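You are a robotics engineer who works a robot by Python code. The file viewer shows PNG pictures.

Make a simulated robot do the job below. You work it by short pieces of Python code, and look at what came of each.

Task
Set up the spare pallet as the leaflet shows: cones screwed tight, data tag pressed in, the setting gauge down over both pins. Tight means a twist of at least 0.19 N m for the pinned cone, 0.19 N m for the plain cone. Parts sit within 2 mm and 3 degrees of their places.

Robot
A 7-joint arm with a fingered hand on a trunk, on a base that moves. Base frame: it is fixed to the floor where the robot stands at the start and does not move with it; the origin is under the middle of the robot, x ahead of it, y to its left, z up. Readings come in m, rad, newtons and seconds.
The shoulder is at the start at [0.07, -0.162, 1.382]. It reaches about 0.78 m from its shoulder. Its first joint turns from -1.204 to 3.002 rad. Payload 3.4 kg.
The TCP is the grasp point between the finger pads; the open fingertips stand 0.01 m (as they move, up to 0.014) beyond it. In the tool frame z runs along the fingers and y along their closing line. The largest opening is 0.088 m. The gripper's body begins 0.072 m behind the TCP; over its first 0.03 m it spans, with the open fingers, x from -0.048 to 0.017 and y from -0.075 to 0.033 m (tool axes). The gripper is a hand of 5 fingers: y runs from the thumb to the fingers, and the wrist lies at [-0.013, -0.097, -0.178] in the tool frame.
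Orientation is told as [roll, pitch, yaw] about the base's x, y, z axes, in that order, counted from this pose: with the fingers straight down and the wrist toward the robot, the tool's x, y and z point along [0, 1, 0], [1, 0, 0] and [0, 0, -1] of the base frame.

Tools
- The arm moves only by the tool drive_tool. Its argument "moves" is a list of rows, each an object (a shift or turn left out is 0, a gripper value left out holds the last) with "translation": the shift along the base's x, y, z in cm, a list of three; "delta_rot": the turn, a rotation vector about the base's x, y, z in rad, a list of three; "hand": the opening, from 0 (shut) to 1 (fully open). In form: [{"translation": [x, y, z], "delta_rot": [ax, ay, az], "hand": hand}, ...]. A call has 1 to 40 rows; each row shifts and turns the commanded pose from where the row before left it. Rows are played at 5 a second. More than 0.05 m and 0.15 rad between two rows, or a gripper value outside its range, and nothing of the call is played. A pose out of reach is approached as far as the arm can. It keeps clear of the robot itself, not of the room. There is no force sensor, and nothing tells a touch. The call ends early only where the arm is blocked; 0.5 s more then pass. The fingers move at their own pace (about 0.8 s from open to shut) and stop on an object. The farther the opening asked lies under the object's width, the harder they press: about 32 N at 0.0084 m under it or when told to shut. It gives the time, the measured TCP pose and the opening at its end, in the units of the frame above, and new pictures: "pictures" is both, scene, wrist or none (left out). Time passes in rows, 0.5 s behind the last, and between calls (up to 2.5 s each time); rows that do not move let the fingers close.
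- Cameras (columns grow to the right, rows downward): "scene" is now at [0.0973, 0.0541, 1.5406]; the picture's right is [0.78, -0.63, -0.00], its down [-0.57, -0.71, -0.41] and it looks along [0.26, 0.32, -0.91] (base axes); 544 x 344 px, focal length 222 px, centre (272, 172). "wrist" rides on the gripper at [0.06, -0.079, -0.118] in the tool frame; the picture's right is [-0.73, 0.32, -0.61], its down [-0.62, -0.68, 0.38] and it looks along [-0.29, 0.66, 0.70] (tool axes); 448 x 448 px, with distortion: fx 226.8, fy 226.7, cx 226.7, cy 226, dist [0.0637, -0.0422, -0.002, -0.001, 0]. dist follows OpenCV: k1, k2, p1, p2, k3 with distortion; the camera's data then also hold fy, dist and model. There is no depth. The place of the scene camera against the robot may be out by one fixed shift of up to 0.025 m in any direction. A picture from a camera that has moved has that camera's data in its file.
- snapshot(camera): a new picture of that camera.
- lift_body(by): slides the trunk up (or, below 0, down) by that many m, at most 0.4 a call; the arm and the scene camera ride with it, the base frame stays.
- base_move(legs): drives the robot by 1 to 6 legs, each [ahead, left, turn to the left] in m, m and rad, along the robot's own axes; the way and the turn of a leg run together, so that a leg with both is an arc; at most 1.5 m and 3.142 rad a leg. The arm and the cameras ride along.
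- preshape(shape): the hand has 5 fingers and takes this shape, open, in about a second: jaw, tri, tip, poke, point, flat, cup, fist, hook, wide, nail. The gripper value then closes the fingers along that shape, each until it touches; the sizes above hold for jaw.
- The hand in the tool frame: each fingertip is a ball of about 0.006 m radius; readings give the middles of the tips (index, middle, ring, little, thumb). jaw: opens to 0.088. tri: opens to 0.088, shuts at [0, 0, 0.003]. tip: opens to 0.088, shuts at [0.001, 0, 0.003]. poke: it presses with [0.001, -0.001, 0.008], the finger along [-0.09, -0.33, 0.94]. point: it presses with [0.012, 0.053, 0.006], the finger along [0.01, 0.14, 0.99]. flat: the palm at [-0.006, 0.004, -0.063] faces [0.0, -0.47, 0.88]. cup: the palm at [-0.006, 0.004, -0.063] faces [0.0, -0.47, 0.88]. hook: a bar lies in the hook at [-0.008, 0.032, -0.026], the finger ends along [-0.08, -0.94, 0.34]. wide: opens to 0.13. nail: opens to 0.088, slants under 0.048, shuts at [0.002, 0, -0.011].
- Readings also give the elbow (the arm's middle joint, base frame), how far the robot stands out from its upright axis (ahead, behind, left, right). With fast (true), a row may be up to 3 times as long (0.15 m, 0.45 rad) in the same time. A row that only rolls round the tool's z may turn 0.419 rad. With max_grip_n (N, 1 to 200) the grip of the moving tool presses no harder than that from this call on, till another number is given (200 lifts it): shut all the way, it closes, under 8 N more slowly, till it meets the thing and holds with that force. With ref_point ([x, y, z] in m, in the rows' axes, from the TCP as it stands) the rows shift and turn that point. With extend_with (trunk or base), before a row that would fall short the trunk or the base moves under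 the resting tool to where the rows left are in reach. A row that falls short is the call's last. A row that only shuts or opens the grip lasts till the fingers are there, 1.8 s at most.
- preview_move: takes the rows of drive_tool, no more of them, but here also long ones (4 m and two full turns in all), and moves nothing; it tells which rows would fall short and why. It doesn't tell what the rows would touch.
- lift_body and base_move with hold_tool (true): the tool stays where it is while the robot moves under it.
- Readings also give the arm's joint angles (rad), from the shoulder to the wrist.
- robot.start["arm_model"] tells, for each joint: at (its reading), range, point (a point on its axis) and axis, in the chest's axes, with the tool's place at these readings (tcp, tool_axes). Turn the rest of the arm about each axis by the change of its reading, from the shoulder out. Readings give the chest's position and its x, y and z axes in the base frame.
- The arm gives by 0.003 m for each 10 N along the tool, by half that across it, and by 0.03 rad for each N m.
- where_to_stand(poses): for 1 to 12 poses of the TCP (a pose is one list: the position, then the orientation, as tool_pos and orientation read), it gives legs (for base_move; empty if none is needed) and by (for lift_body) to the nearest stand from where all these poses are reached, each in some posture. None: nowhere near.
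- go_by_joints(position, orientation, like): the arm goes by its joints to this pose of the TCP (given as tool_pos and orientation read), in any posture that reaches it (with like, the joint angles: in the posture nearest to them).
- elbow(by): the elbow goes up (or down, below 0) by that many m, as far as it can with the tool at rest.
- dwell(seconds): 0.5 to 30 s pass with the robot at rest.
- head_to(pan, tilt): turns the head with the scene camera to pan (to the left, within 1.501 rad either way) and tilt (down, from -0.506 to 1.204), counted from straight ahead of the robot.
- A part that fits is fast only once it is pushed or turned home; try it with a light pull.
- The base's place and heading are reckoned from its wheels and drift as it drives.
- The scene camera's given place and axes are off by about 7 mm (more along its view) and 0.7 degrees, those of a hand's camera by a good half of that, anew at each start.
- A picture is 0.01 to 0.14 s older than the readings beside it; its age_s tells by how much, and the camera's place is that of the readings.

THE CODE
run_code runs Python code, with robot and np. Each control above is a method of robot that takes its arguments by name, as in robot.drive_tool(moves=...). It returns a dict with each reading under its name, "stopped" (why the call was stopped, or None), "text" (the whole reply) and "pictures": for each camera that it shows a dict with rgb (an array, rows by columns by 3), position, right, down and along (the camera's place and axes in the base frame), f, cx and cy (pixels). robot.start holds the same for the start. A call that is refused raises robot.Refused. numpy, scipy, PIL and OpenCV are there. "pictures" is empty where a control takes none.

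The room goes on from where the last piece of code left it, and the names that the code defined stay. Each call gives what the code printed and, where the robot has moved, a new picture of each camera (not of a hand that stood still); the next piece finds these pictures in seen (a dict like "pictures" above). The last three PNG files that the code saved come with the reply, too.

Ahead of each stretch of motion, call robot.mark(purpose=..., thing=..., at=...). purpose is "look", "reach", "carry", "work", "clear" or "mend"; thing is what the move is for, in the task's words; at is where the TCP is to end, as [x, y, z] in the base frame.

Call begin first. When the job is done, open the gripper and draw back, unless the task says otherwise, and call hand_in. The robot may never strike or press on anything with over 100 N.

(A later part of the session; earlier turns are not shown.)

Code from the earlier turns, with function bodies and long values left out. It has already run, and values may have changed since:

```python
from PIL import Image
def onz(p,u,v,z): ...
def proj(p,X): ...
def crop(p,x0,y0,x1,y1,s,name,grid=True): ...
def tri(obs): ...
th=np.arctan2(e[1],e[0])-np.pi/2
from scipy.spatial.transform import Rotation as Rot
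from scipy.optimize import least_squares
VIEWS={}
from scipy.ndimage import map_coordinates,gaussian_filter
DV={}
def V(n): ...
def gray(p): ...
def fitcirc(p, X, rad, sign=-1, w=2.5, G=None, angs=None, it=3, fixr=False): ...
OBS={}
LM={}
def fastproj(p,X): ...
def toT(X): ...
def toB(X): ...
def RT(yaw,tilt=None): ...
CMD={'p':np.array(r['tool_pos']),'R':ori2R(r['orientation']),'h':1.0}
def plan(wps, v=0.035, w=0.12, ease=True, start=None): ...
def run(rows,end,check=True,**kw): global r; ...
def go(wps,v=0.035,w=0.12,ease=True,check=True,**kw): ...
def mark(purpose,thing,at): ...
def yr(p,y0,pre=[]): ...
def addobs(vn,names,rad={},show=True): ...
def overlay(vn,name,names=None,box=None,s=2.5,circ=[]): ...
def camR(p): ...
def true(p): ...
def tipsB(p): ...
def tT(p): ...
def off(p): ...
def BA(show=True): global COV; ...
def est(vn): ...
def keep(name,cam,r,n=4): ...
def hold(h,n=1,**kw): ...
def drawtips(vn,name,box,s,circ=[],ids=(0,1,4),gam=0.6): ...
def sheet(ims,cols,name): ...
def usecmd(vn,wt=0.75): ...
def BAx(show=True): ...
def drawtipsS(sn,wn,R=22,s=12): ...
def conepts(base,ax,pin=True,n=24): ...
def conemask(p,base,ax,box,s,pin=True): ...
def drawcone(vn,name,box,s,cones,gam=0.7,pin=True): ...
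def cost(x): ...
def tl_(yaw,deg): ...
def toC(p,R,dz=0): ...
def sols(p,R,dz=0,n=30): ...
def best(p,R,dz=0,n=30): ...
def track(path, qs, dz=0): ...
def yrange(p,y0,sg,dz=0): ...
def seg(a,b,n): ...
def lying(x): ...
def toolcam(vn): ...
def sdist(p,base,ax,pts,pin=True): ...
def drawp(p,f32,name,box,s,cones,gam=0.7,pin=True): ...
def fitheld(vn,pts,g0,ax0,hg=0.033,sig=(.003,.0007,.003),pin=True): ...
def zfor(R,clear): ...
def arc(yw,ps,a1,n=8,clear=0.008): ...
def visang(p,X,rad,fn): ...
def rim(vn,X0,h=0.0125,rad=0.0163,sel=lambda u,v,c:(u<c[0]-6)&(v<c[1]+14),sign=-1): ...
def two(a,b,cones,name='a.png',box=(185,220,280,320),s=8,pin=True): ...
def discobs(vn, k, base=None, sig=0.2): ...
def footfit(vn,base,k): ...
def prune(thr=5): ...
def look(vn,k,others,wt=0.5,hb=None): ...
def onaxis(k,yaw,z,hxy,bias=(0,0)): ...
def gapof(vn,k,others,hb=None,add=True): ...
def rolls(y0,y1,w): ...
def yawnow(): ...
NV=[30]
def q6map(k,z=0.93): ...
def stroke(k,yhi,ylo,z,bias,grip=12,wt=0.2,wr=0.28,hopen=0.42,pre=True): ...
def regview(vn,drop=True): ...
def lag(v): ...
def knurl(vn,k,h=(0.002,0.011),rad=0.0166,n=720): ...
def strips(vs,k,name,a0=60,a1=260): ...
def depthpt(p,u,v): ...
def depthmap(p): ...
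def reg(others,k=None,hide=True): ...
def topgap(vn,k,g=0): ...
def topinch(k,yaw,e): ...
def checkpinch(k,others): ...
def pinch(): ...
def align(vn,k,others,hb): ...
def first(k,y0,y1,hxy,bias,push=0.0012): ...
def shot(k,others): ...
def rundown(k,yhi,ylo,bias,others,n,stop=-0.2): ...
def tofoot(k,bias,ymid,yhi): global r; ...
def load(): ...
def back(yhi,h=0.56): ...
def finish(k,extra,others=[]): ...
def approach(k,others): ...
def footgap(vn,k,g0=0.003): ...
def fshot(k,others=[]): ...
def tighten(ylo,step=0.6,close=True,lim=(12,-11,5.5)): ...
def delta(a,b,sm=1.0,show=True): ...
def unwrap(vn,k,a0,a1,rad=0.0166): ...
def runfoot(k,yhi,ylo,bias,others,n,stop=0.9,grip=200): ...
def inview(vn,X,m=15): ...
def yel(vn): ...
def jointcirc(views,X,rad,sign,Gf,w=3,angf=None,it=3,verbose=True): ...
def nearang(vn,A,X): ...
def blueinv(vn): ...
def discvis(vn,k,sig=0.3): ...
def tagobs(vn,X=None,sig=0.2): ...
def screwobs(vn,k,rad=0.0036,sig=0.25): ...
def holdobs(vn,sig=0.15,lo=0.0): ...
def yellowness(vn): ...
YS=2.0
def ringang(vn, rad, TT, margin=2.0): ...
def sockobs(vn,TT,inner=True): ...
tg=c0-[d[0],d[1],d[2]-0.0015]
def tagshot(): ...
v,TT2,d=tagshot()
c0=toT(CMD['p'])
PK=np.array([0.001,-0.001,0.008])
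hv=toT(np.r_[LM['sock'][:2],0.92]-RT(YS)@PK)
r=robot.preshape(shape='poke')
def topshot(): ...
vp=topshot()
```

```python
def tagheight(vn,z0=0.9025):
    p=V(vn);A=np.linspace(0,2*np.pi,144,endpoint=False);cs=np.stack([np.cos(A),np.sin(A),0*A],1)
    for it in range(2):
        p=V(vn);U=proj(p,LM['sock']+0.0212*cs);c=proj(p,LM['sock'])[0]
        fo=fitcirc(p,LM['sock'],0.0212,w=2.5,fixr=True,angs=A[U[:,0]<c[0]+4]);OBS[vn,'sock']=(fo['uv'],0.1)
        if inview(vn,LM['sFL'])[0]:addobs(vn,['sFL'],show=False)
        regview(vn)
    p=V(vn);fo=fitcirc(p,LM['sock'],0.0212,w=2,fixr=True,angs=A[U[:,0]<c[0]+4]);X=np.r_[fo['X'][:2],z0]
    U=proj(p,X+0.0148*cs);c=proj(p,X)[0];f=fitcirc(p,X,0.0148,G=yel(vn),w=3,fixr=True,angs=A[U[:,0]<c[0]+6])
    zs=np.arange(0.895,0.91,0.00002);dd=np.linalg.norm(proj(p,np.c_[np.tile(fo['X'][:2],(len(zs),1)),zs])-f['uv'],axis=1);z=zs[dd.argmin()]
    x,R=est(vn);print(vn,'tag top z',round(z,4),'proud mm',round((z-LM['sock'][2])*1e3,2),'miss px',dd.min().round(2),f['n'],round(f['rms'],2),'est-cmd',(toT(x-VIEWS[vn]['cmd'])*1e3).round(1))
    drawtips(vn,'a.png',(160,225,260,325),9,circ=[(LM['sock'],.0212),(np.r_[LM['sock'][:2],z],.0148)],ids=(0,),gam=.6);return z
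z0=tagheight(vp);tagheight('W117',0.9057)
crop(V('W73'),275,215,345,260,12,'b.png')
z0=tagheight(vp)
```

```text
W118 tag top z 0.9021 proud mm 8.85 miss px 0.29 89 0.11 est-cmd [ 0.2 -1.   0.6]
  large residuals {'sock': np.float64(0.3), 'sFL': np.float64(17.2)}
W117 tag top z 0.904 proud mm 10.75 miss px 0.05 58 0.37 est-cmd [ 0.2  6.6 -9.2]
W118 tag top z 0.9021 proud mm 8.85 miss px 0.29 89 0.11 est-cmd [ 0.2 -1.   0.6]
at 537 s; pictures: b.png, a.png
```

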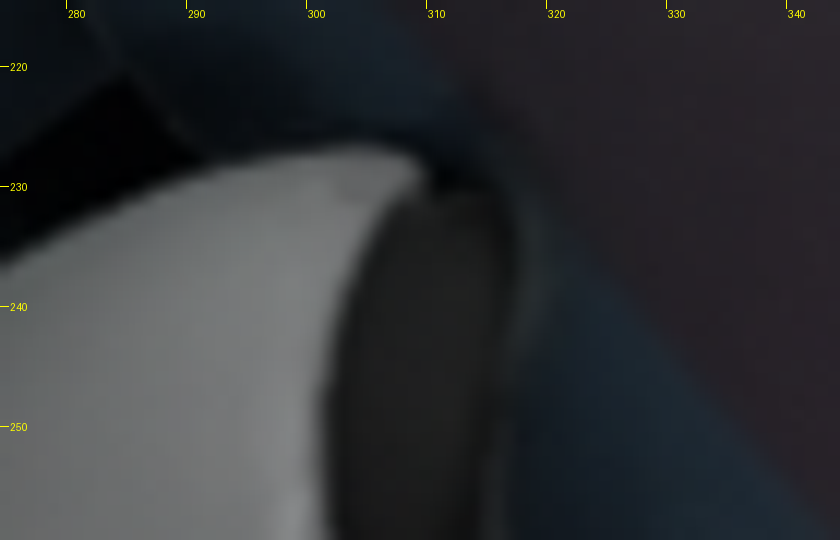

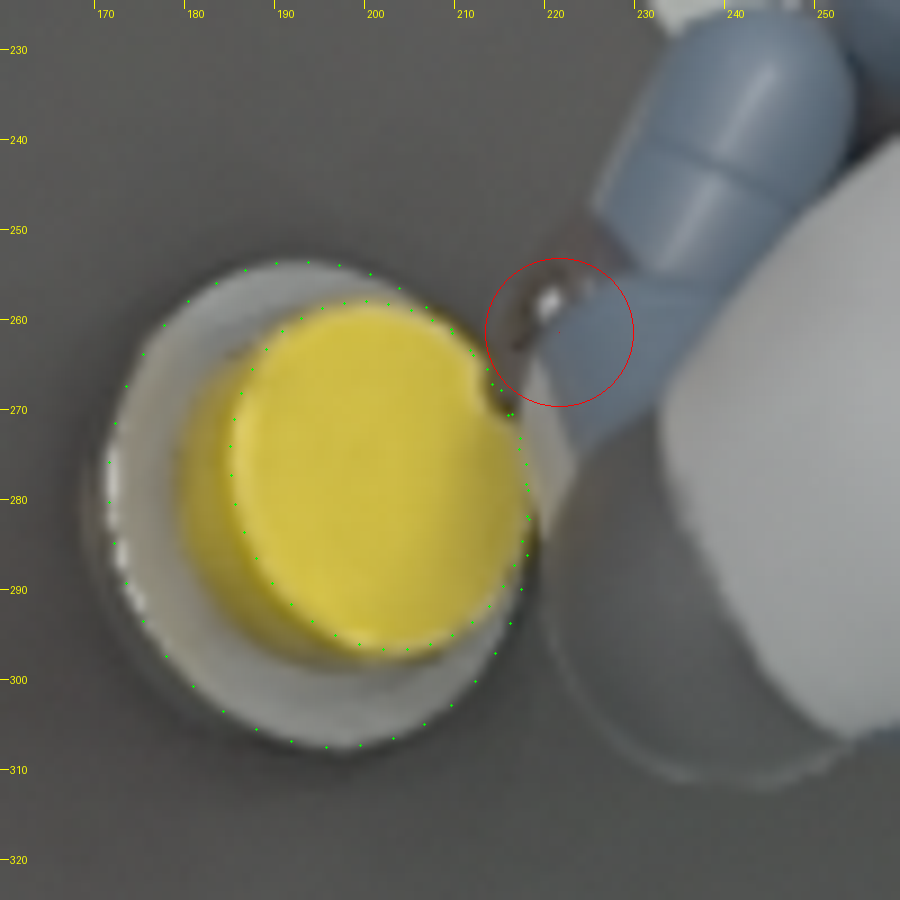

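```python
c0=toT(CMD['p']);xy=c0[:2]+[-0.0002,0.0005]
rows,end=plan([(np.r_[xy,0.913],YS,None)],v=0.006,ease=False)
rows2,end=plan([(np.r_[xy,0.901],YS,None)],v=0.002,ease=False,start=end)
for q in rows+rows2:q.pop('hand')
run(rows+rows2,end);print(r['fingertips'][0])
vq=topshot();tagheight(vq,0.901)
```

```text
t 539.8 p [0.4654 0.5211 0.9118] o [-0.003 -0.005  2.   ] err mm [-1.4  0.9 10.8] mrad [ 6. -1.  0.] gap 0.0 stop None
[0.002, -0.0018, 0.0021]
W119 tag top z 0.9015 proud mm 8.19 miss px 0.19 88 0.12 est-cmd [-0.7  3.4  6.3]
at 540 s; pictures: scene, wrist, a.png
```

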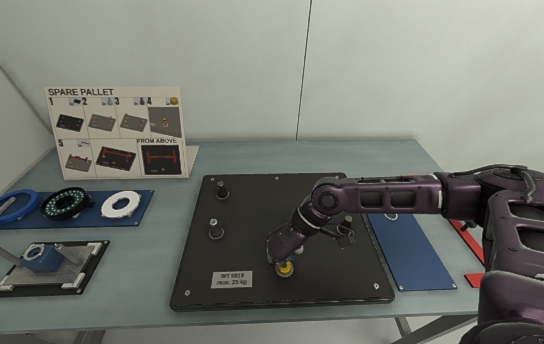

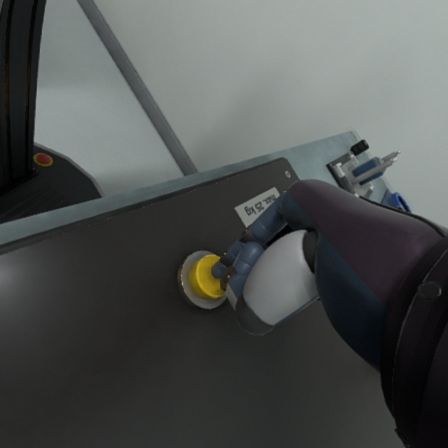

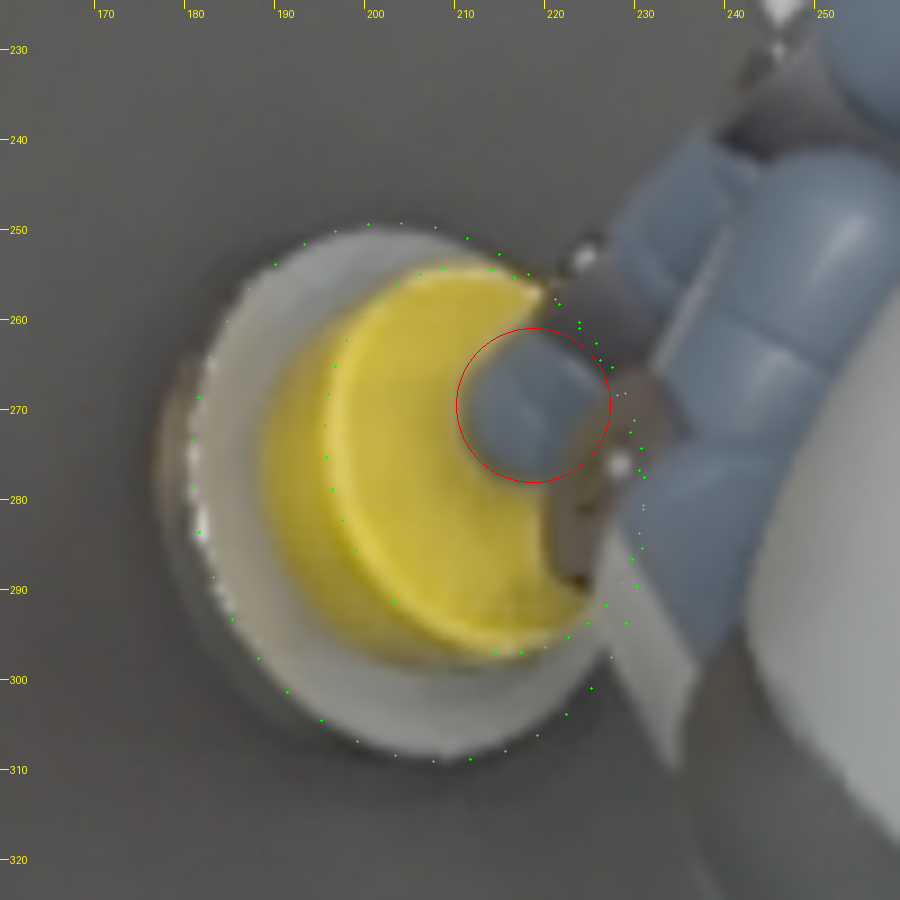

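```python
rows,end=plan([(np.r_[xy,0.897],YS,None)],v=0.002,ease=False)
for q in rows:q.pop('hand')
run(rows,end);print(r['fingertips'])
vq2=topshot();tagheight(vq2,0.901)
sheet([drawp(toolcam(v),VIEWS[v]['f32'],'b.png',(165,240,245,320),7,[],gam=.6) for v in(vq,vq2)],2,'b.png')
crop(V('W108'),62,10,112,58,16,'c.png')
```

```text
t 540.6 p [0.4653 0.5215 0.9117] o [-0.007 -0.008  1.999] err mm [-1.4  1.2 14.7] mrad [10. -3. -1.] gap 0.0 stop None
[[0.0024, -0.0029, 0.0006], [-0.0069, -0.0036, -0.0401], [-0.0213, -0.0053, -0.0465], [-0.0324, -0.0071, -0.0517], [0.0052, -0.0021, -0.0342]]
W120 tag top z 0.8957 proud mm 2.45 miss px 0.95 84 0.2 est-cmd [-2.1  1.9  7.1]
at 541 s; pictures: scene, wrist, a.png, b.png, c.png
```

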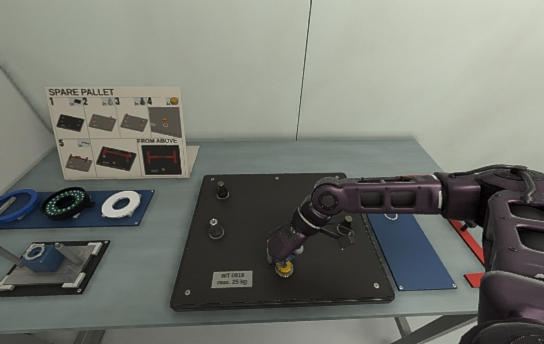

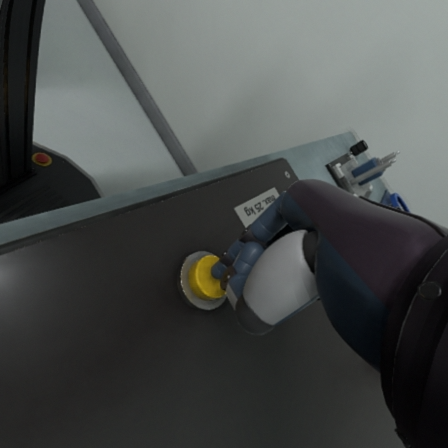

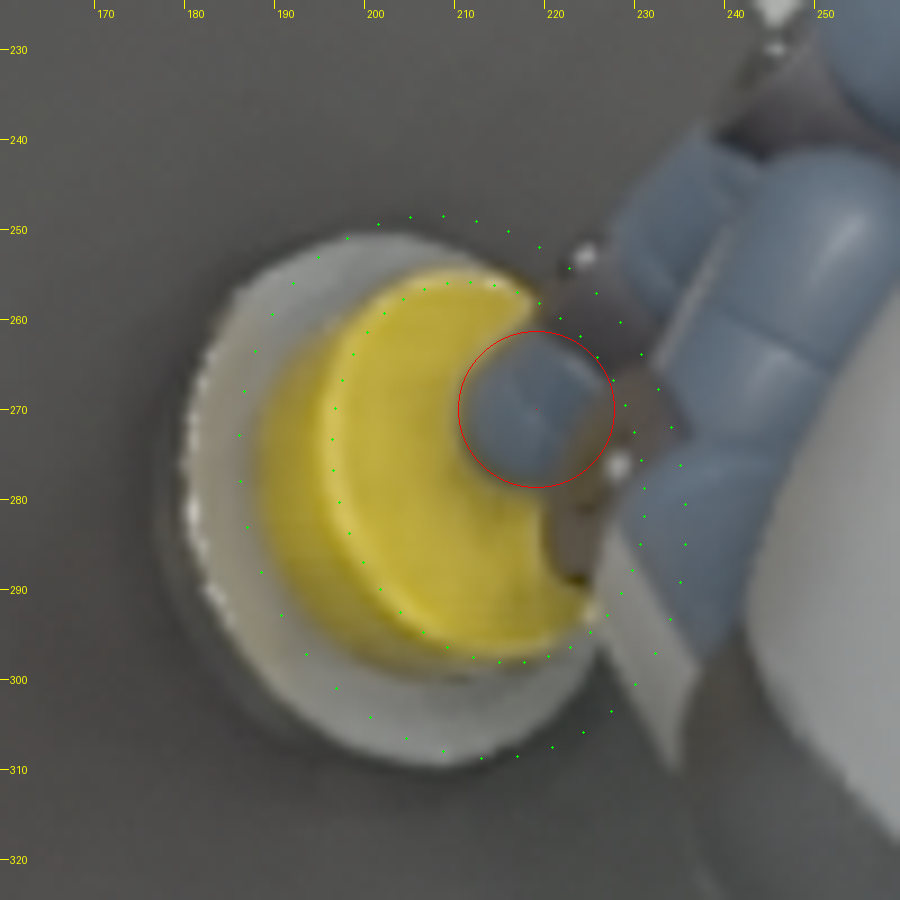

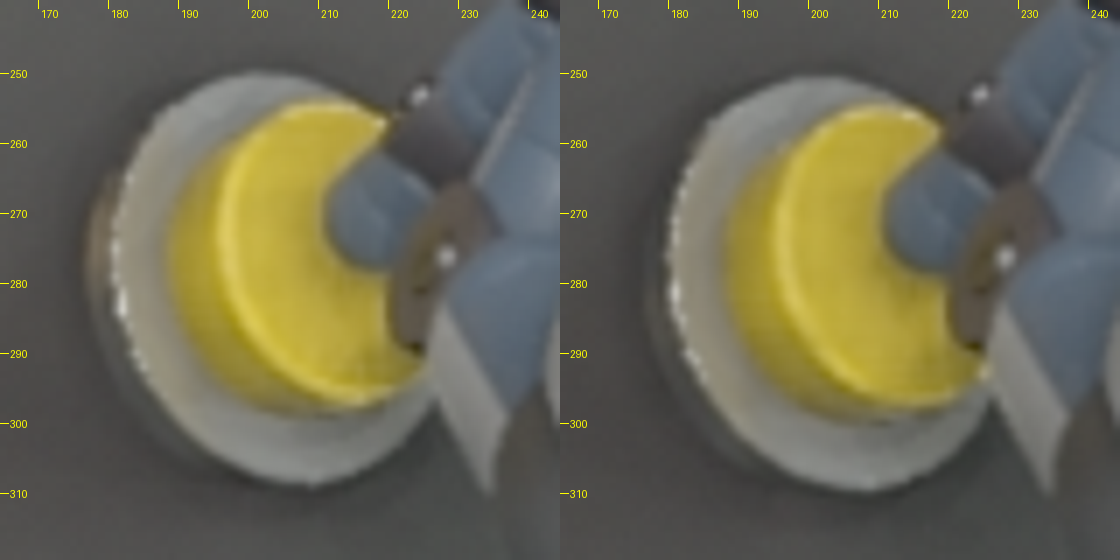

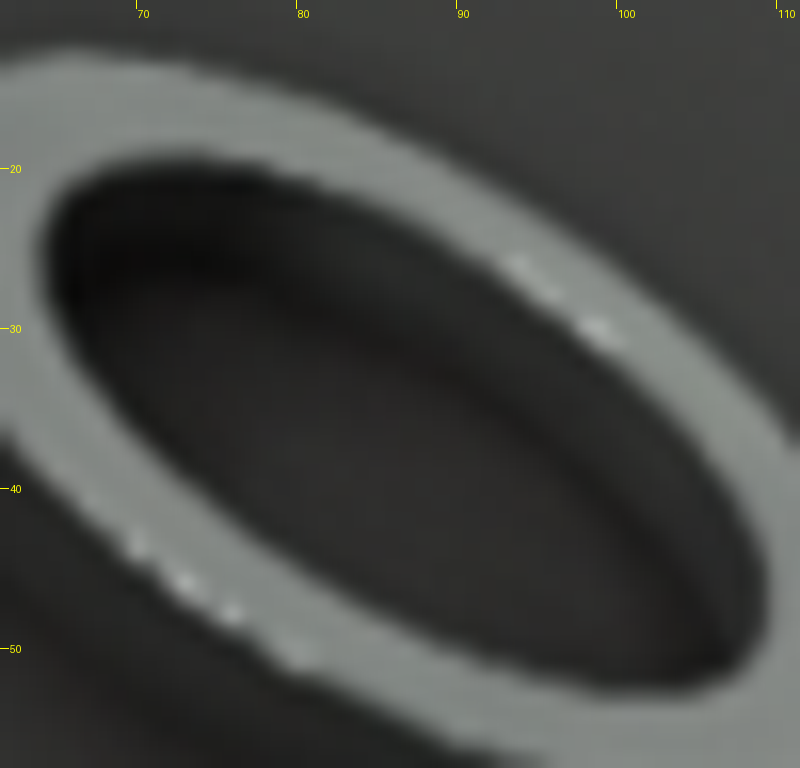

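```python
def ortho(vn,z,u0,u1,v0,v1,s=2000):
    p=V(vn);us=np.arange(u1,u0,-1/s);vs=np.arange(v1,v0,-1/s);UU,VV=np.meshgrid(us,vs,indexing='ij')
    X=toB(np.stack([UU.ravel(),VV.ravel(),np.full(UU.size,z)],1));uv=fastproj(p,X);D=X-p['position'];ok=(D@p['along'])/np.linalg.norm(D,axis=1)>0.55
    f=VIEWS[vn]['f32'] if 'f32' in VIEWS[vn] else VIEWS[vn]['rgb'].astype(float)
    I=np.stack([map_coordinates(f[...,c],uv.T[::-1],order=1,cval=0) for c in range(3)],1)*ok[:,None]
    im=Image.fromarray(I.reshape(*UU.shape,3).clip(0,255).astype(np.uint8));from PIL import ImageDraw;d=ImageDraw.Draw(im)
    for u in np.arange(np.ceil(u0/.05)*.05,u1,.05):d.line([(0,(u1-u)*s),(8,(u1-u)*s)],fill=(255,255,0));d.text((10,(u1-u)*s-5),'%.2f'%u,fill=(255,255,0))
    for v in np.arange(np.ceil(v0/.05)*.05,v1,.05):d.line([((v1-v)*s,0),((v1-v)*s,8)],fill=(255,255,0));d.text(((v1-v)*s-10,10),'%.2f'%v,fill=(255,255,0))
    d.text((5,im.size[1]-14),vn,fill=(0,255,0));return im
print([(k,v['cam']) for k,v in VIEWS.items() if not k.startswith('W')])
cand=[]
for vn in VIEWS:
    if VIEWS[vn].get('cam')!='wrist' or vn not in DV:continue
    n=[inview(vn,toB([u,v,0.875]),3)[0] for u,v in((0.79,0.09),(0.79,-0.06),(0.62,0.015),(0.44,0.09),(0.44,-0.06))]
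    if any(n):print(vn,np.array(n,int),sum(1 for o in OBS if o[0]==vn))
keep('S20','scene',r);DV['S20']=np.zeros(6)
sheet([ortho(v,0.872,0.38,0.86,-0.12,0.16,1700) for v in('S20','W92','W112')],3,'a.png')
```

```text
[('S3', 'scene'), ('S4', 'scene'), ('S5', 'scene'), ('S6', 'scene'), ('S8', 'scene'), ('S9', 'scene'), ('S18', 'scene'), ('S21', 'scene'), ('S26', 'scene')]
W3 [1 0 0 0 0] 6
W5 [0 0 1 0 0] 8
W6 [1 0 0 1 1] 7
W7 [1 0 0 1 0] 6
W8 [1 0 0 1 0] 4
W10 [1 0 0 0 0] 6
W11 [0 1 0 0 0] 0
W12 [0 1 0 0 0] 0
W13 [0 1 0 0 0] 0
W29 [1 1 1 0 0] 5
W30 [1 1 0 0 0] 4
W69 [0 0 1 0 0] 4
W70 [0 0 1 0 0] 0
W71 [0 0 1 0 0] 0
W92 [0 0 1 0 0] 4
W97 [0 0 0 1 0] 0
at 541 s; pictures: a.png
```

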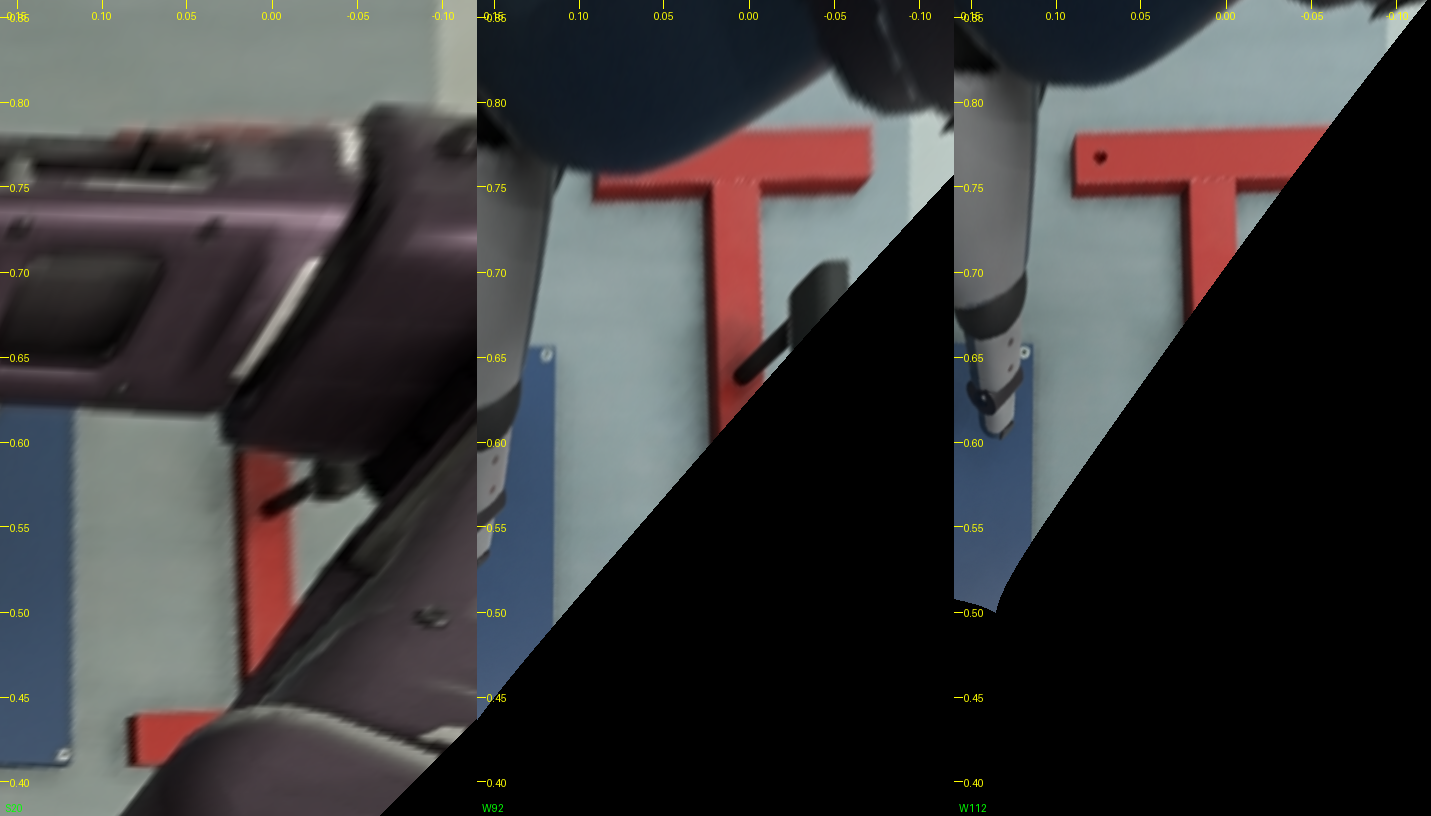

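```python
sheet([ortho(v,0.873,0.38,0.84,-0.11,0.13,1450) for v in('W5','W6','W7','W29','W69','W97','W3','S4')],4,'a.png')
sheet([Image.fromarray(VIEWS[v]['rgb']) for v in('W5','W6','W29','W69','W97','W47')],3,'b.png')
```

```text
at 541 s; pictures: a.png, b.png
```

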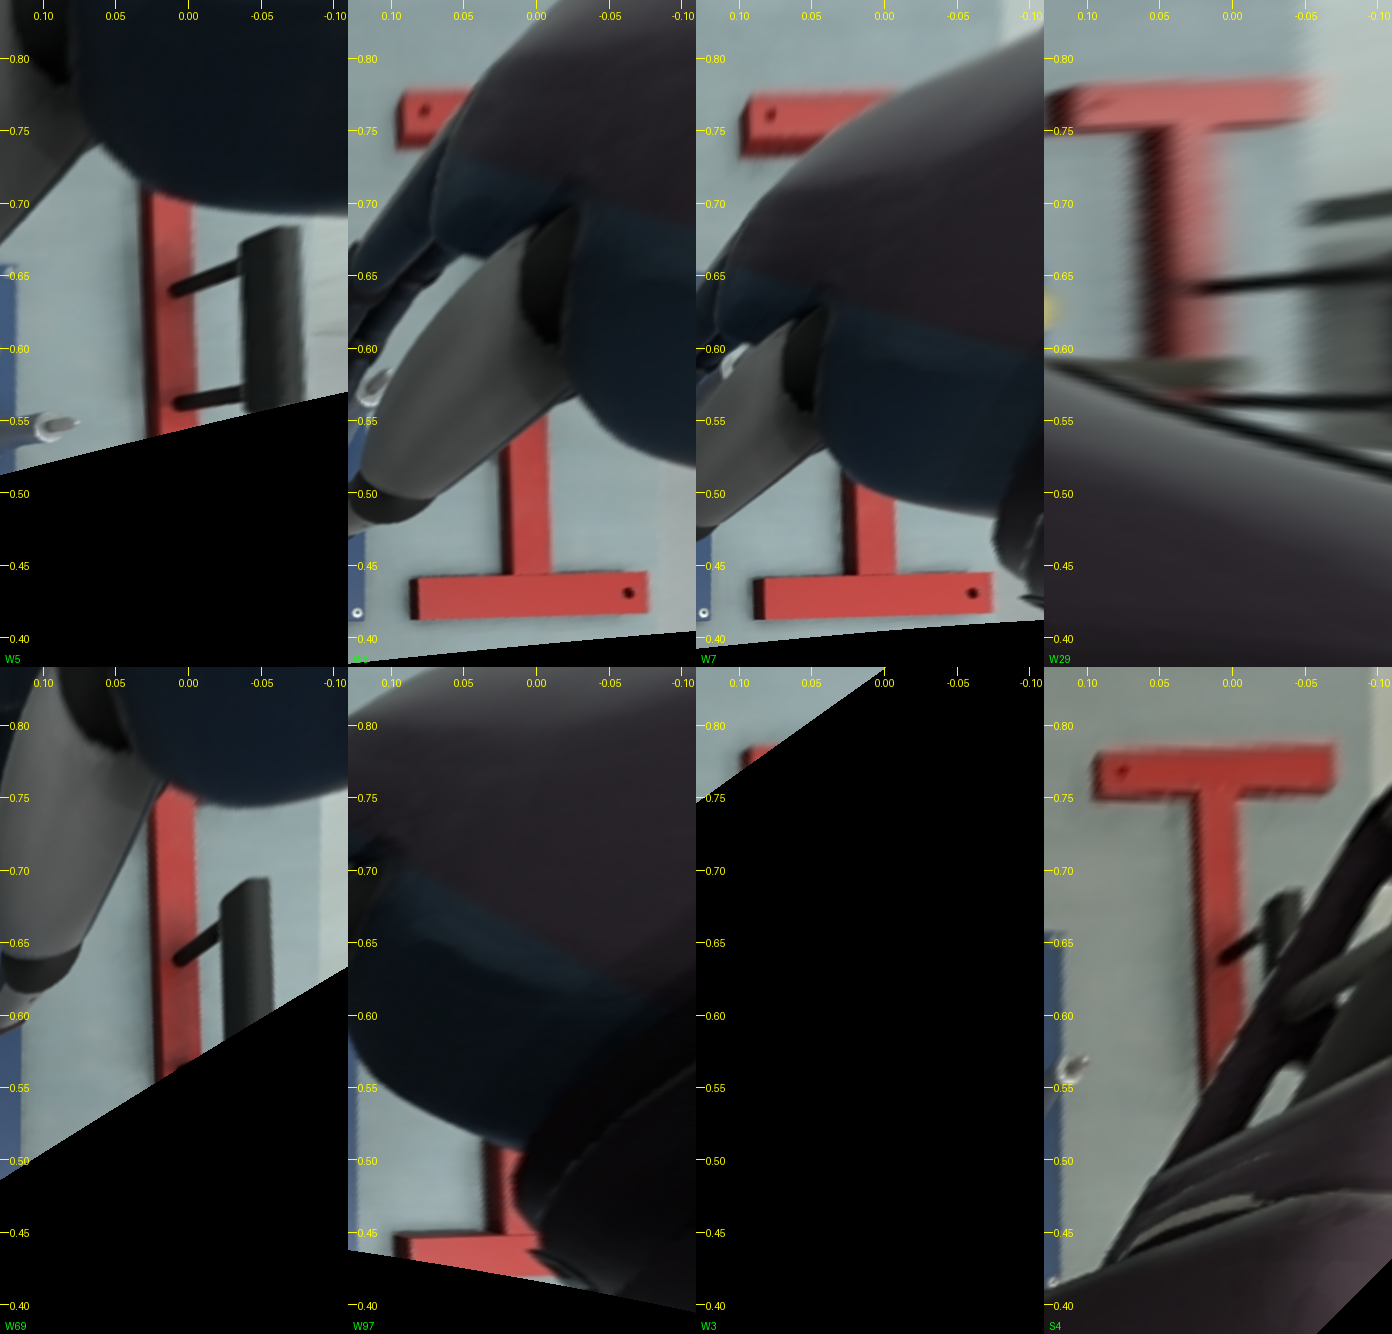

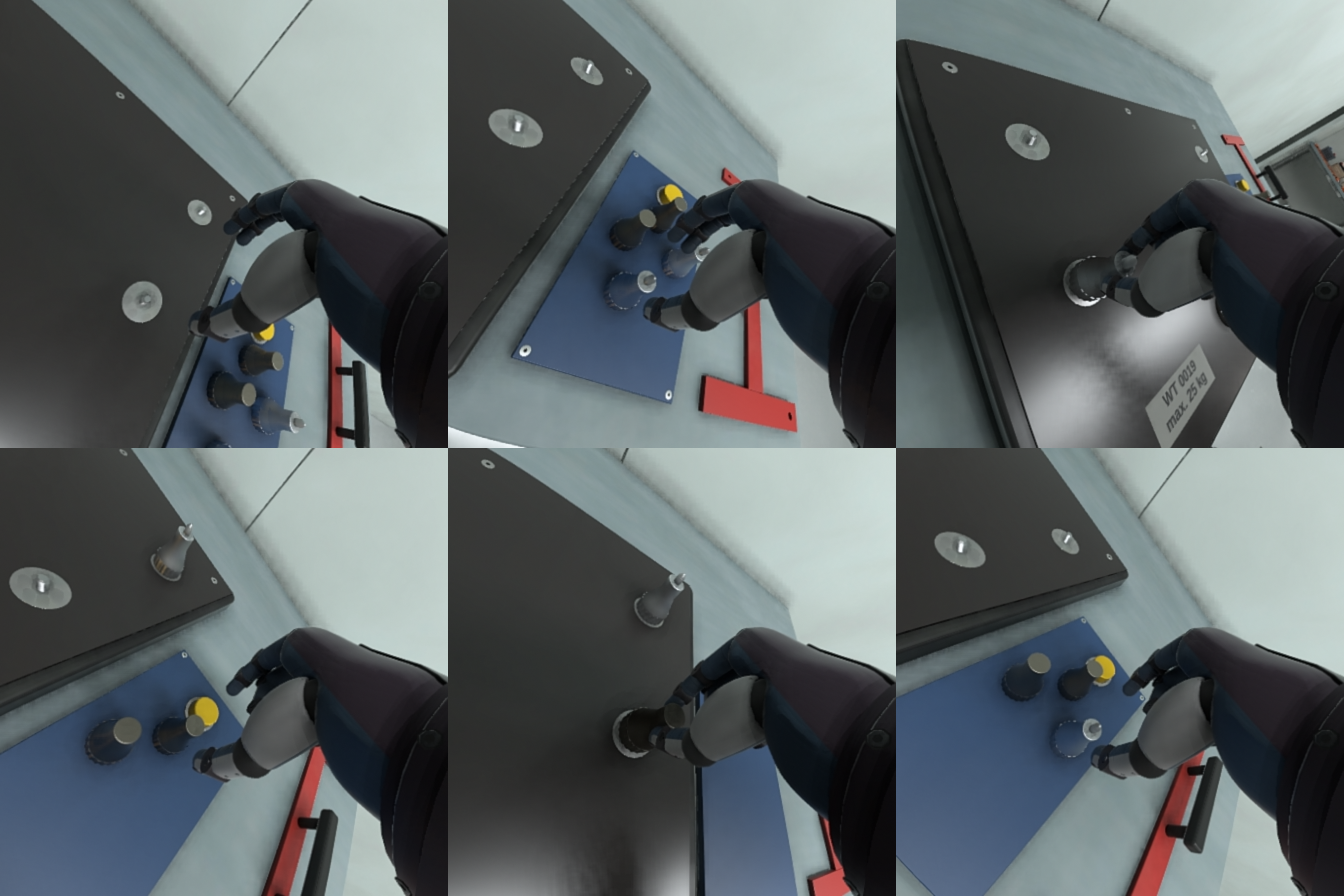

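```python
print([ (j['range']) for j in robot.start['arm_model']['joints']] if 'joints' in robot.start['arm_model'] else robot.start['arm_model'])
ims=[]
for vn,X in (('W112',(0.77,0.073)),('W114',(0.77,0.073)),('W6',(0.77,0.073)),('W7',(0.77,0.073)),('W6',(0.43,-0.063)),('W7',(0.43,-0.063)),('W8',(0.43,-0.063)),('W10',(0.77,0.073))):
    uv=proj(V(vn),toB([X[0],X[1],0.873]))[0].round().astype(int);ims.append(crop(V(vn),uv[0]-17,uv[1]-17,uv[0]+17,uv[1]+17,10,'a.png'))
sheet(ims,4,'a.png')
sheet([crop(V('W47'),260,290,350,420,5,'b.png'),crop(V('W5'),315,325,385,448,5,'b.png'),crop(V('W69'),270,340,350,448,5,'b.png')],3,'b.png')
```

```text
{'at': [1.59244, 1.0198, -1.61862, 2.05827, -2.1567, 1.23552, -1.99212], 'range': [[-1.15192, 2.96706], [-0.40143, 2.56563], [-2.56563, 2.56563], [0.03491, 2.51327], [-2.86234, 2.86234], [-1.41372, 1.41372], [-3.00197, 3.00197]], 'point': [[0.0691, -0.0926, 0.0002], [0.0691, -0.1591, 0.0003], [0.1176, -0.2381, 0.0016], [0.255, -0.4074, 0.0036], [0.322, -0.35, 0.0008], [0.4121, -0.1971, -0.005], [0.4452, -0.1973, -0.0489]], 'axis': [[0.0, -1.0, 0.0019], [0.0222, -0.0019, -0.9998], [0.5233, -0.852, 0.0132], [0.0184, 0.0268, 0.9995], [0.5076, 0.861, -0.0325], [-0.728, 0.4084, -0.5507], [0.6022, -0.0031, -0.7983]], 'slides': [False, False, False, False, False, False, False], 'tcp': [0.5091, -0.1852, -0.1828], 'tool_axes': [[0.0014, 1.0, -0.0028], [1.0, -0.0014, 0.0005], [0.0005, -0.0028, -1.0]]}
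at 541 s; pictures: a.png, b.png
```

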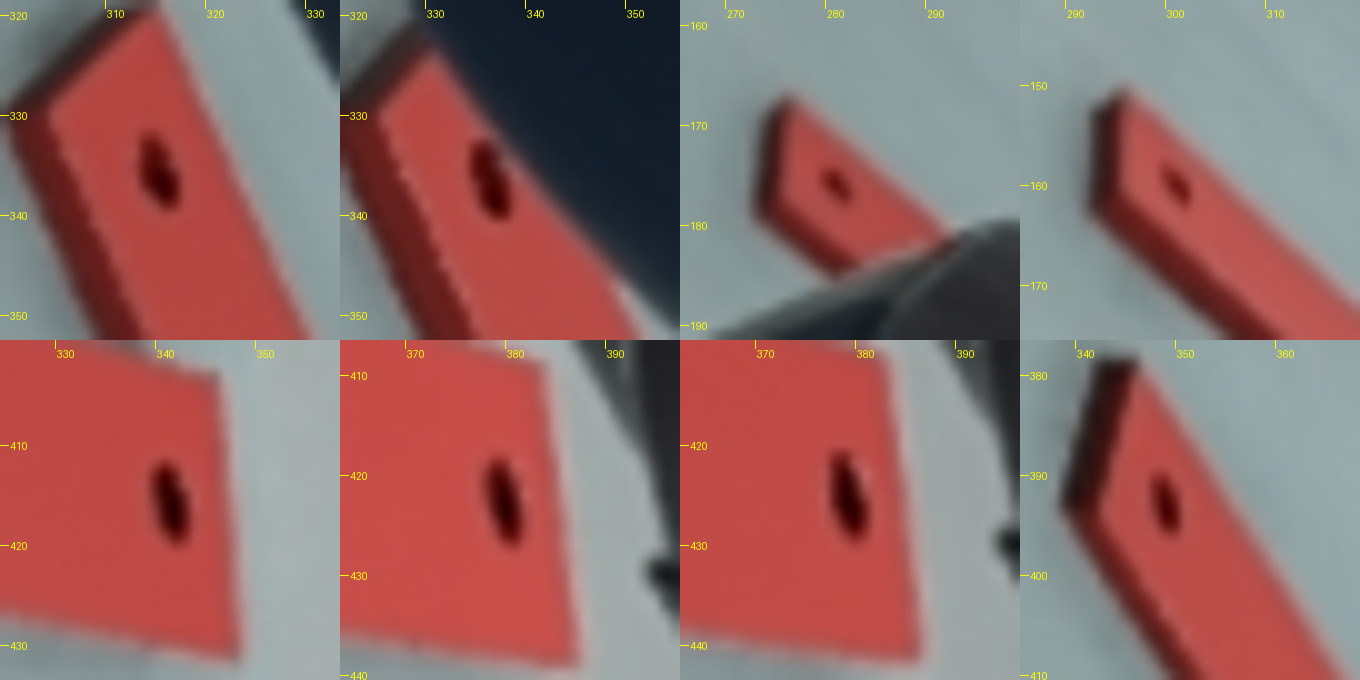

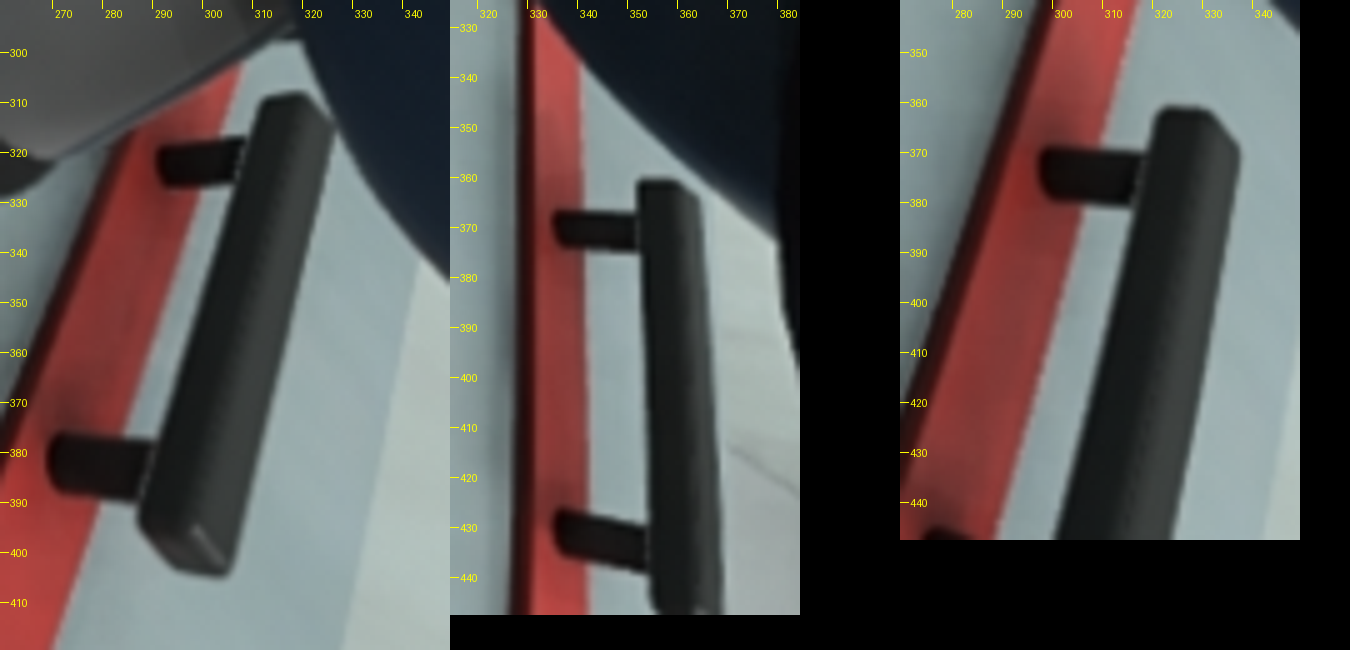

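```python
def redch(vn):return VIEWS[vn]['f32'][...,0]
def darkblob(vn,uv,R=6):
    G=redch(vn);u,v=uv
    for k in range(3):
        iu,iv=int(round(u)),int(round(v));yy,xx=np.mgrid[iv-R:iv+R+1,iu-R:iu+R+1];f=VIEWS[vn]['f32'][yy,xx];g=f[...,0]
        m=(np.hypot(xx-u,yy-v)<=R)&(f[...,0]>1.6*f[...,2]);bg=np.percentile(g[m],70);w=np.clip((bg-g)/(bg-g[m].min())-0.2,0,0.45)*m
        from scipy.ndimage import label
        L,n=label(w>0);w=w*(L==L[np.unravel_index(np.argmax(w*(np.hypot(xx-u,yy-v)<3)+1e-3*(bg-g)*(np.hypot(xx-u,yy-v)<3)),w.shape)])
        u,v=(w*xx).sum()/w.sum(),(w*yy).sum()/w.sum()
    return np.array([u,v])
HA={'W112':(315.5,335.5),'W114':(336.5,336.5),'W6':(281,176),'W7':(301,160),'W10':(349,393)};HBo={'W6':(341.5,415.5),'W7':(380,422.5),'W8':(379.5,425)}
HA={k:darkblob(k,v,5) for k,v in HA.items()};HBo={k:darkblob(k,v,6) for k,v in HBo.items()}
XA,e_=tri([(V(k),*v) for k,v in HA.items()]);print(toT(XA),e_)
XB,e_=tri([(V(k),*v) for k,v in HBo.items()]);print(toT(XB),e_)
for z in(0.870,0.872,0.874):
    A_=np.mean([toT(onz(V(k),*v,z)) for k,v in HA.items() if k in('W112','W114','W10')],0);B_=np.mean([toT(onz(V(k),*v,z)) for k,v in HBo.items()],0);print(z,A_.round(4),B_.round(4),np.linalg.norm(A_-B_).round(4),((A_+B_)/2).round(4))
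print(np.linalg.norm(LM['FL']-LM['BR']),np.linalg.norm(LM['BL']-LM['FR']),np.linalg.norm(LM['FL']-LM['BL']),np.linalg.norm(LM['FR']-LM['BR']),np.linalg.norm(LM['FL']-LM['FR']),np.linalg.norm(LM['BL']-LM['BR']))
```

```text
[0.77359714 0.0716955  0.86739594] [array([-0.3, -0.2]), array([-0.2, -0.1]), array([0.1, 0.1]), array([0.1, 0.1]), array([ 0.1, -0.1])]
[ 0.43180223 -0.07133999  0.86805423] [array([-0.,  0.]), array([0.1, 0.1]), array([-0.2, -0.1])]
0.87 [0.77   0.0738 0.87  ] [ 0.4316 -0.0675  0.87  ] 0.3667 [0.6008 0.0032 0.87  ]
0.872 [0.7672 0.0756 0.872 ] [ 0.4313 -0.0635  0.872 ] 0.3635 [0.5993 0.006  0.872 ]
0.874 [0.7644 0.0773 0.874 ] [ 0.4311 -0.0596  0.874 ] 0.3603 [0.5977 0.0089 0.874 ]
0.37172288783502244 0.37188609038815146 0.13507352585948612 0.13513621791048291 0.34646950944347427 0.3463082785486577
at 541 s; pictures: none, as the robot has not moved
```

```python
GP=dict(La=0.17320,Lh=0.06755,wa=0.014,Lb=0.0815,ws=0.014,t=0.008,hz=0.042,hw=0.008,hh=0.008,hl=0.055,hr=0.003)
def gframe(x):  # x: u,v,z,heading (table frame), optional tilts
    R=Rot.from_rotvec([0,0,th+x[3]]).as_matrix()
    if len(x)>4:R=R@Rot.from_rotvec([x[4],x[5],0]).as_matrix()
    return toB(np.array(x[:3])),R
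def goutline(P):
    La,wa,Lb,ws=P['La'],P['wa'],P['Lb'],P['ws']
    return np.array([(La+wa,-Lb),(La+wa,Lb),(La-wa,Lb),(La-wa,ws),(-La+wa,ws),(-La+wa,Lb),(-La-wa,Lb),(-La-wa,-Lb),(-La+wa,-Lb),(-La+wa,-ws),(La-wa,-ws),(La-wa,-Lb)])
def gsamples(P,camG,step=0.004,ns=None):
    # returns points (gauge frame), tangent, outward hint, kind
    O=goutline(P);O0=goutline(GP0);out=[]
    for i in range(12):
        a,b=O[i],O[(i+1)%12];L0=np.linalg.norm(O0[(i+1)%12]-O0[i]);tn=(b-a)/np.linalg.norm(b-a);nr=np.array([tn[1],-tn[0]]);m=max(3,int((L0-0.008)/step))
        s=np.linspace(0.004/L0,1-0.004/L0,m);pts=a+s[:,None]*(b-a);front=(camG[:2]-(O0[i]+O0[(i+1)%12])/2)@nr
        for q in pts:
            if front>0:out.append((q[0],q[1],0,*tn,*nr,1));out.append((q[0],q[1],-P['t'],*tn,*nr,2))
            else:out.append((q[0],q[1],0,*tn,*nr,0))
    return np.array(out)
GP0=dict(GP)
def redness(f):return f[...,0]-(f[...,1]+f[...,2])/2
def gedges(vn,p,o,R,P,w=3):
    camG=R.T@(p['position']-o);S_=gsamples(P,camG);X=o+S_[:,:3]@R.T;D=X-p['position'];ok=(D@p['along'])/np.linalg.norm(D,axis=1)>0.5
    uv=fastproj(p,X);t2=fastproj(p,X+1e-3*np.c_[S_[:,3:5],0*S_[:,0]]@R.T)-uv;n=np.stack([t2[:,1],-t2[:,0]],1);n/=np.linalg.norm(n,axis=1)[:,None]+1e-12
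    inn=fastproj(p,X-1e-3*np.c_[S_[:,5:7],0*S_[:,0]]@R.T)-uv;n*=-np.sign((inn*n).sum(1))[:,None]
    f=VIEWS[vn]['f32'];H,W_=f.shape[:2];ok&=(uv[:,0]>w+3)&(uv[:,1]>w+3)&(uv[:,0]<W_-w-4)&(uv[:,1]<H-w-4)
    RD=redness(f);Y=f@[0.3,0.59,0.11];s=np.arange(-w,w+.01,.125);pts=uv[:,None]+n[:,None]*s[None,:,None];pts[~ok]=10
    sm=lambda G,d:map_coordinates(G,[pts[...,1]+d*n[:,1:2],pts[...,0]+d*n[:,0:1]],order=3,mode='nearest')
    gR=sm(f[...,0],-.5)-sm(f[...,0],.5);gG=sm(f[...,1],.5)-sm(f[...,1],-.5);gD=sm(RD,-.5)-sm(RD,.5);k=S_[:,7]
    g=np.where(k[:,None]==1,gR,np.where(k[:,None]==2,gG if vn not in DARKBG else gD,gG if vn not in DARKBG else gD));i=g.argmax(1);st=g.max(1);e=pts[np.arange(len(i)),i]
    val=lambda G,d:map_coordinates(G,[(e+d*n)[:,1],(e+d*n)[:,0]],order=1,mode='nearest')
    red_in=val(RD,-1.5)>np.where(k==2,12,35)
    if vn in DARKBG:outside=np.where(k==1,val(RD,1.2)>8,val(RD,2.5)<15)
    else:outside=np.where(k==1,val(RD,1.2)>8,(val(f[...,1],2.5)>85)&(val(RD,3)<10))
    ok&=(i>0)&(i<len(s)-1)&(st>8)&red_in&outside
    return dict(idx=np.nonzero(ok)[0],e=e[ok],n=n[ok],camG=camG,kind=k[ok])
DARKBG=set()
def slim(vn):return {k:x for k,x in V(vn).items() if k not in('rgb','f32')}
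def fitgauge(views,x0,free,holes=[],it=3,w=4):
    x=np.array(x0,float);P=dict(GP);ps={v:slim(v) for v in views};ps.update({h[0]:slim(h[0]) for h in holes})
    for k in range(it):
        o,R=gframe(x);E={v:gedges(v,ps[v],o,R,P,w) for v in views}
        def res(y,split=False):
            o,R=gframe(y[:len(x)]);Q=dict(P);Q.update(dict(zip(free,y[len(x):])));out=[]
            for v in views:
                S_=gsamples(Q,E[v]['camG'])[E[v]['idx']];out.append(((fastproj(ps[v],o+S_[:,:3]@R.T)-E[v]['e'])*E[v]['n']).sum(1) if len(S_) else np.zeros(0))
            for v,sg,uv in holes:out.append(3*(fastproj(ps[v],(o+R@[sg*Q['La'],sg*Q['Lh'],0])[None])[0]-uv))
            return out if split else np.concatenate(out)
        so=least_squares(res,np.r_[x,[P[f] for f in free]],loss='soft_l1',f_scale=0.4,x_scale=1e-3);x=so.x[:len(x)];P.update(dict(zip(free,so.x[len(x):])));w=max(2,w*.7)
    rs=res(so.x,True);print(x.round(4),{f:round(P[f],4) for f in free},{v:(len(q),round(float(np.median(np.abs(q))),2)) for v,q in zip(views,rs) if len(q)},[(q/3).round(1) for q in rs[len(views):]]);return x,P
holes=[(k,1,v) for k,v in HA.items()]+[(k,-1,v) for k,v in HBo.items()]
xg,P=fitgauge(['W5','W6','W7','W8','W10','W47','W69','W92','W112','W114'],[0.6025,0.0,0.8675,0.026],['wa','Lb','ws','t'],holes)
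xg2,P2=fitgauge(['W5','W6','W7','W8','W10','W47','W69','W92','W112','W114'],xg,['wa','Lb','ws','t','La','Lh'],holes)
```

```text
[ 0.604  -0.0017  0.8663  0.0292] {'wa': np.float64(0.0155), 'Lb': np.float64(0.0821), 'ws': np.float64(0.0136), 't': np.float64(0.0069)} {'W5': (111, 0.12), 'W6': (174, 0.25), 'W7': (166, 0.13), 'W8': (163, 0.14), 'W10': (84, 0.37), 'W47': (105, 0.12), 'W69': (132, 0.13), 'W92': (170, 0.25), 'W112': (125, 0.24), 'W114': (98, 0.13)} [array([-0.2, -0.1]), array([-0.2,  0. ]), array([0.1, 0.1]), array([-0.1,  0.2]), array([-0. , -0.6]), array([-0. , -0.8]), array([-0.3, -0.9]), array([-0.6, -1. ])]
[ 0.6038 -0.0014  0.8666  0.0289] {'wa': np.float64(0.0155), 'Lb': np.float64(0.082), 'ws': np.float64(0.0136), 't': np.float64(0.0069), 'La': np.float64(0.173), 'Lh': np.float64(0.0675)} {'W5': (110, 0.12), 'W6': (174, 0.25), 'W7': (167, 0.13), 'W8': (164, 0.13), 'W10': (84, 0.36), 'W47': (105, 0.24), 'W69': (132, 0.13), 'W92': (170, 0.25), 'W112': (125, 0.24), 'W114': (98, 0.13)} [array([-0.3, -0.1]), array([-0.2,  0. ]), array([0.1, 0.1]), array([-0.1,  0.2]), array([-0. , -0.5]), array([ 0. , -0.8]), array([-0.2, -0.9]), array([-0.5, -1. ])]
at 541 s; pictures: none, as the robot has not moved
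```

```python
GP.update({k:float(P[k]) for k in('wa','Lb','ws','t')});GP0=dict(GP)
def hsil(P,camG,side,aa):
    c=np.array([P.get('hb',0),P['hz']]);d=c-camG[1:];n=side*np.array([-d[1],d[0]])/np.linalg.norm(d)
    for k in range(2):
        q=c+np.sign(n)*[P['hw']-P['hr'],P['hh']-P['hr']]+P['hr']*n;d=q-camG[1:];n=side*np.array([-d[1],d[0]])/np.linalg.norm(d)
    return np.c_[aa,np.tile(q,(len(aa),1))],np.r_[0,n]
def fithandle(views,xg,free,w=6):
    P=dict(GP);P['hb']=0;o,R=gframe(xg);aa=np.r_[np.linspace(-0.03,0.03,16),0.048,-0.048]
    for it in range(4):
        data=[]
        for v in views:
            p=slim(v);camG=R.T@(p['position']-o);G=gray(VIEWS[v])
            for side in(1,-1):
                X,n3=hsil(P,camG,side,aa);uv=fastproj(p,o+X@R.T);t2=fastproj(p,o+(X+[1e-3,0,0])@R.T)-uv;n=np.stack([t2[:,1],-t2[:,0]],1);n/=np.linalg.norm(n,axis=1)[:,None]
                n*=np.sign(((fastproj(p,o+(X+1e-3*n3)@R.T)-uv)*n).sum(1))[:,None];ok=(uv>w+2).all(1)&(uv<445-w).all(1);uv[~ok]=20
                s=np.arange(-w,w+.01,.125);pts=uv[:,None]+n[:,None]*s[None,:,None];sm=lambda d:map_coordinates(G,[pts[...,1]+d*n[:,1:2],pts[...,0]+d*n[:,0:1]],order=3,mode='nearest')
                g=sm(.5)-sm(-.5);i=g.argmax(1);e=pts[np.arange(len(i)),i];ok&=(g.max(1)>25)&(i>0)&(i<len(s)-1)
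                if ok.sum()>2:data.append((v,p,camG,side,aa[ok],e[ok],n[ok]))
        def res(y,split=False):
            Q=dict(P);Q.update(dict(zip(free,y)));out=[((fastproj(p,o+hsil(Q,c,sd,a)[0]@R.T)-e)*n).sum(1) for v,p,c,sd,a,e,n in data];return out if split else np.concatenate(out)
        so=least_squares(res,[P[f] for f in free],loss='soft_l1',f_scale=0.4,x_scale=1e-3);P.update(dict(zip(free,so.x)));w=max(2.5,w*.7)
    print({f:round(P[f],4) for f in free},[(d[0],d[3],len(q),round(float(np.median(q)),2)) for d,q in zip(data,res(so.x,True))]);return P
PH=fithandle(['W5','W47','W48','W69','W70'],xg,['hz','hw','hh'])
PH2=fithandle(['W5','W47','W48','W69','W70'],xg,['hz','hw','hh','hb'])
def drawgauge(vn,name,o,R,P,box=(0,0,448,448),s=2,p=None,gam=0.8,extra=[]):
    from PIL import ImageDraw
    p=dict(p or V(vn));p['rgb']=(255*(VIEWS[vn]['f32']/255)**gam).clip(0,255).astype(np.uint8);im=crop(p,*box,s,name);d=ImageDraw.Draw(im)
    def dots(X,col):
        D=X-p['position'];X=X[(D@p['along'])/np.linalg.norm(D,axis=1)>0.5]
        if len(X):
            for uv in fastproj(p,X):x,y=(uv[0]-box[0]+.5)*s,(uv[1]-box[1]+.5)*s;d.ellipse([x-.8,y-.8,x+.8,y+.8],fill=col)
    dots(o+gsamples(P,R.T@(p['position']-o))[:,:3]@R.T,(0,255,0));A=np.linspace(0,6.28,12);cs=np.stack([np.cos(A),np.sin(A),0*A],1)
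    for sg in(1,-1):
        dots(o+(np.array([sg*P['La'],sg*P['Lh'],0])+0.0045*cs)@R.T,(0,255,255));dots(o+(np.array([sg*0.04,0,0])+0.005*cs)@R.T,(255,255,0))
        for s2 in(1,-1):dots(o+np.c_[np.linspace(-P['hl'],P['hl'],23),np.full(23,sg*P['hw']),np.full(23,P['hz']+s2*P['hh'])]@R.T,(255,255,0))
    for X,rad in extra:dots(X+rad*cs,(255,0,255))
    im.save(name);return im
o,R=gframe(xg);sheet([drawgauge('W47','a.png',o,R,PH,(255,290,345,420),6),drawgauge('W69','a.png',o,R,PH,(265,318,355,448),6)],2,'a.png')
```

```text
{'hz': np.float64(0.0369), 'hw': np.float64(0.0074), 'hh': np.float64(0.0074)} [('W5', 1, 18, -0.0), ('W5', -1, 17, 0.12), ('W47', 1, 15, 0.01), ('W47', -1, 18, 0.13), ('W48', 1, 11, 0.0), ('W48', -1, 8, -0.26), ('W69', 1, 15, -0.37), ('W69', -1, 14, 0.31), ('W70', 1, 12, 0.25), ('W70', -1, 9, -0.39)]
{'hz': np.float64(0.0376), 'hw': np.float64(0.0073), 'hh': np.float64(0.0074), 'hb': np.float64(0.0011)} [('W5', 1, 18, -0.11), ('W5', -1, 17, 0.11), ('W47', 1, 15, 0.11), ('W47', -1, 18, -0.08), ('W48', 1, 10, 0.13), ('W48', -1, 8, -0.15), ('W69', 1, 15, -0.25), ('W69', -1, 14, 0.29), ('W70', 1, 12, 0.14), ('W70', -1, 9, -0.15)]
at 541 s; pictures: a.png
```

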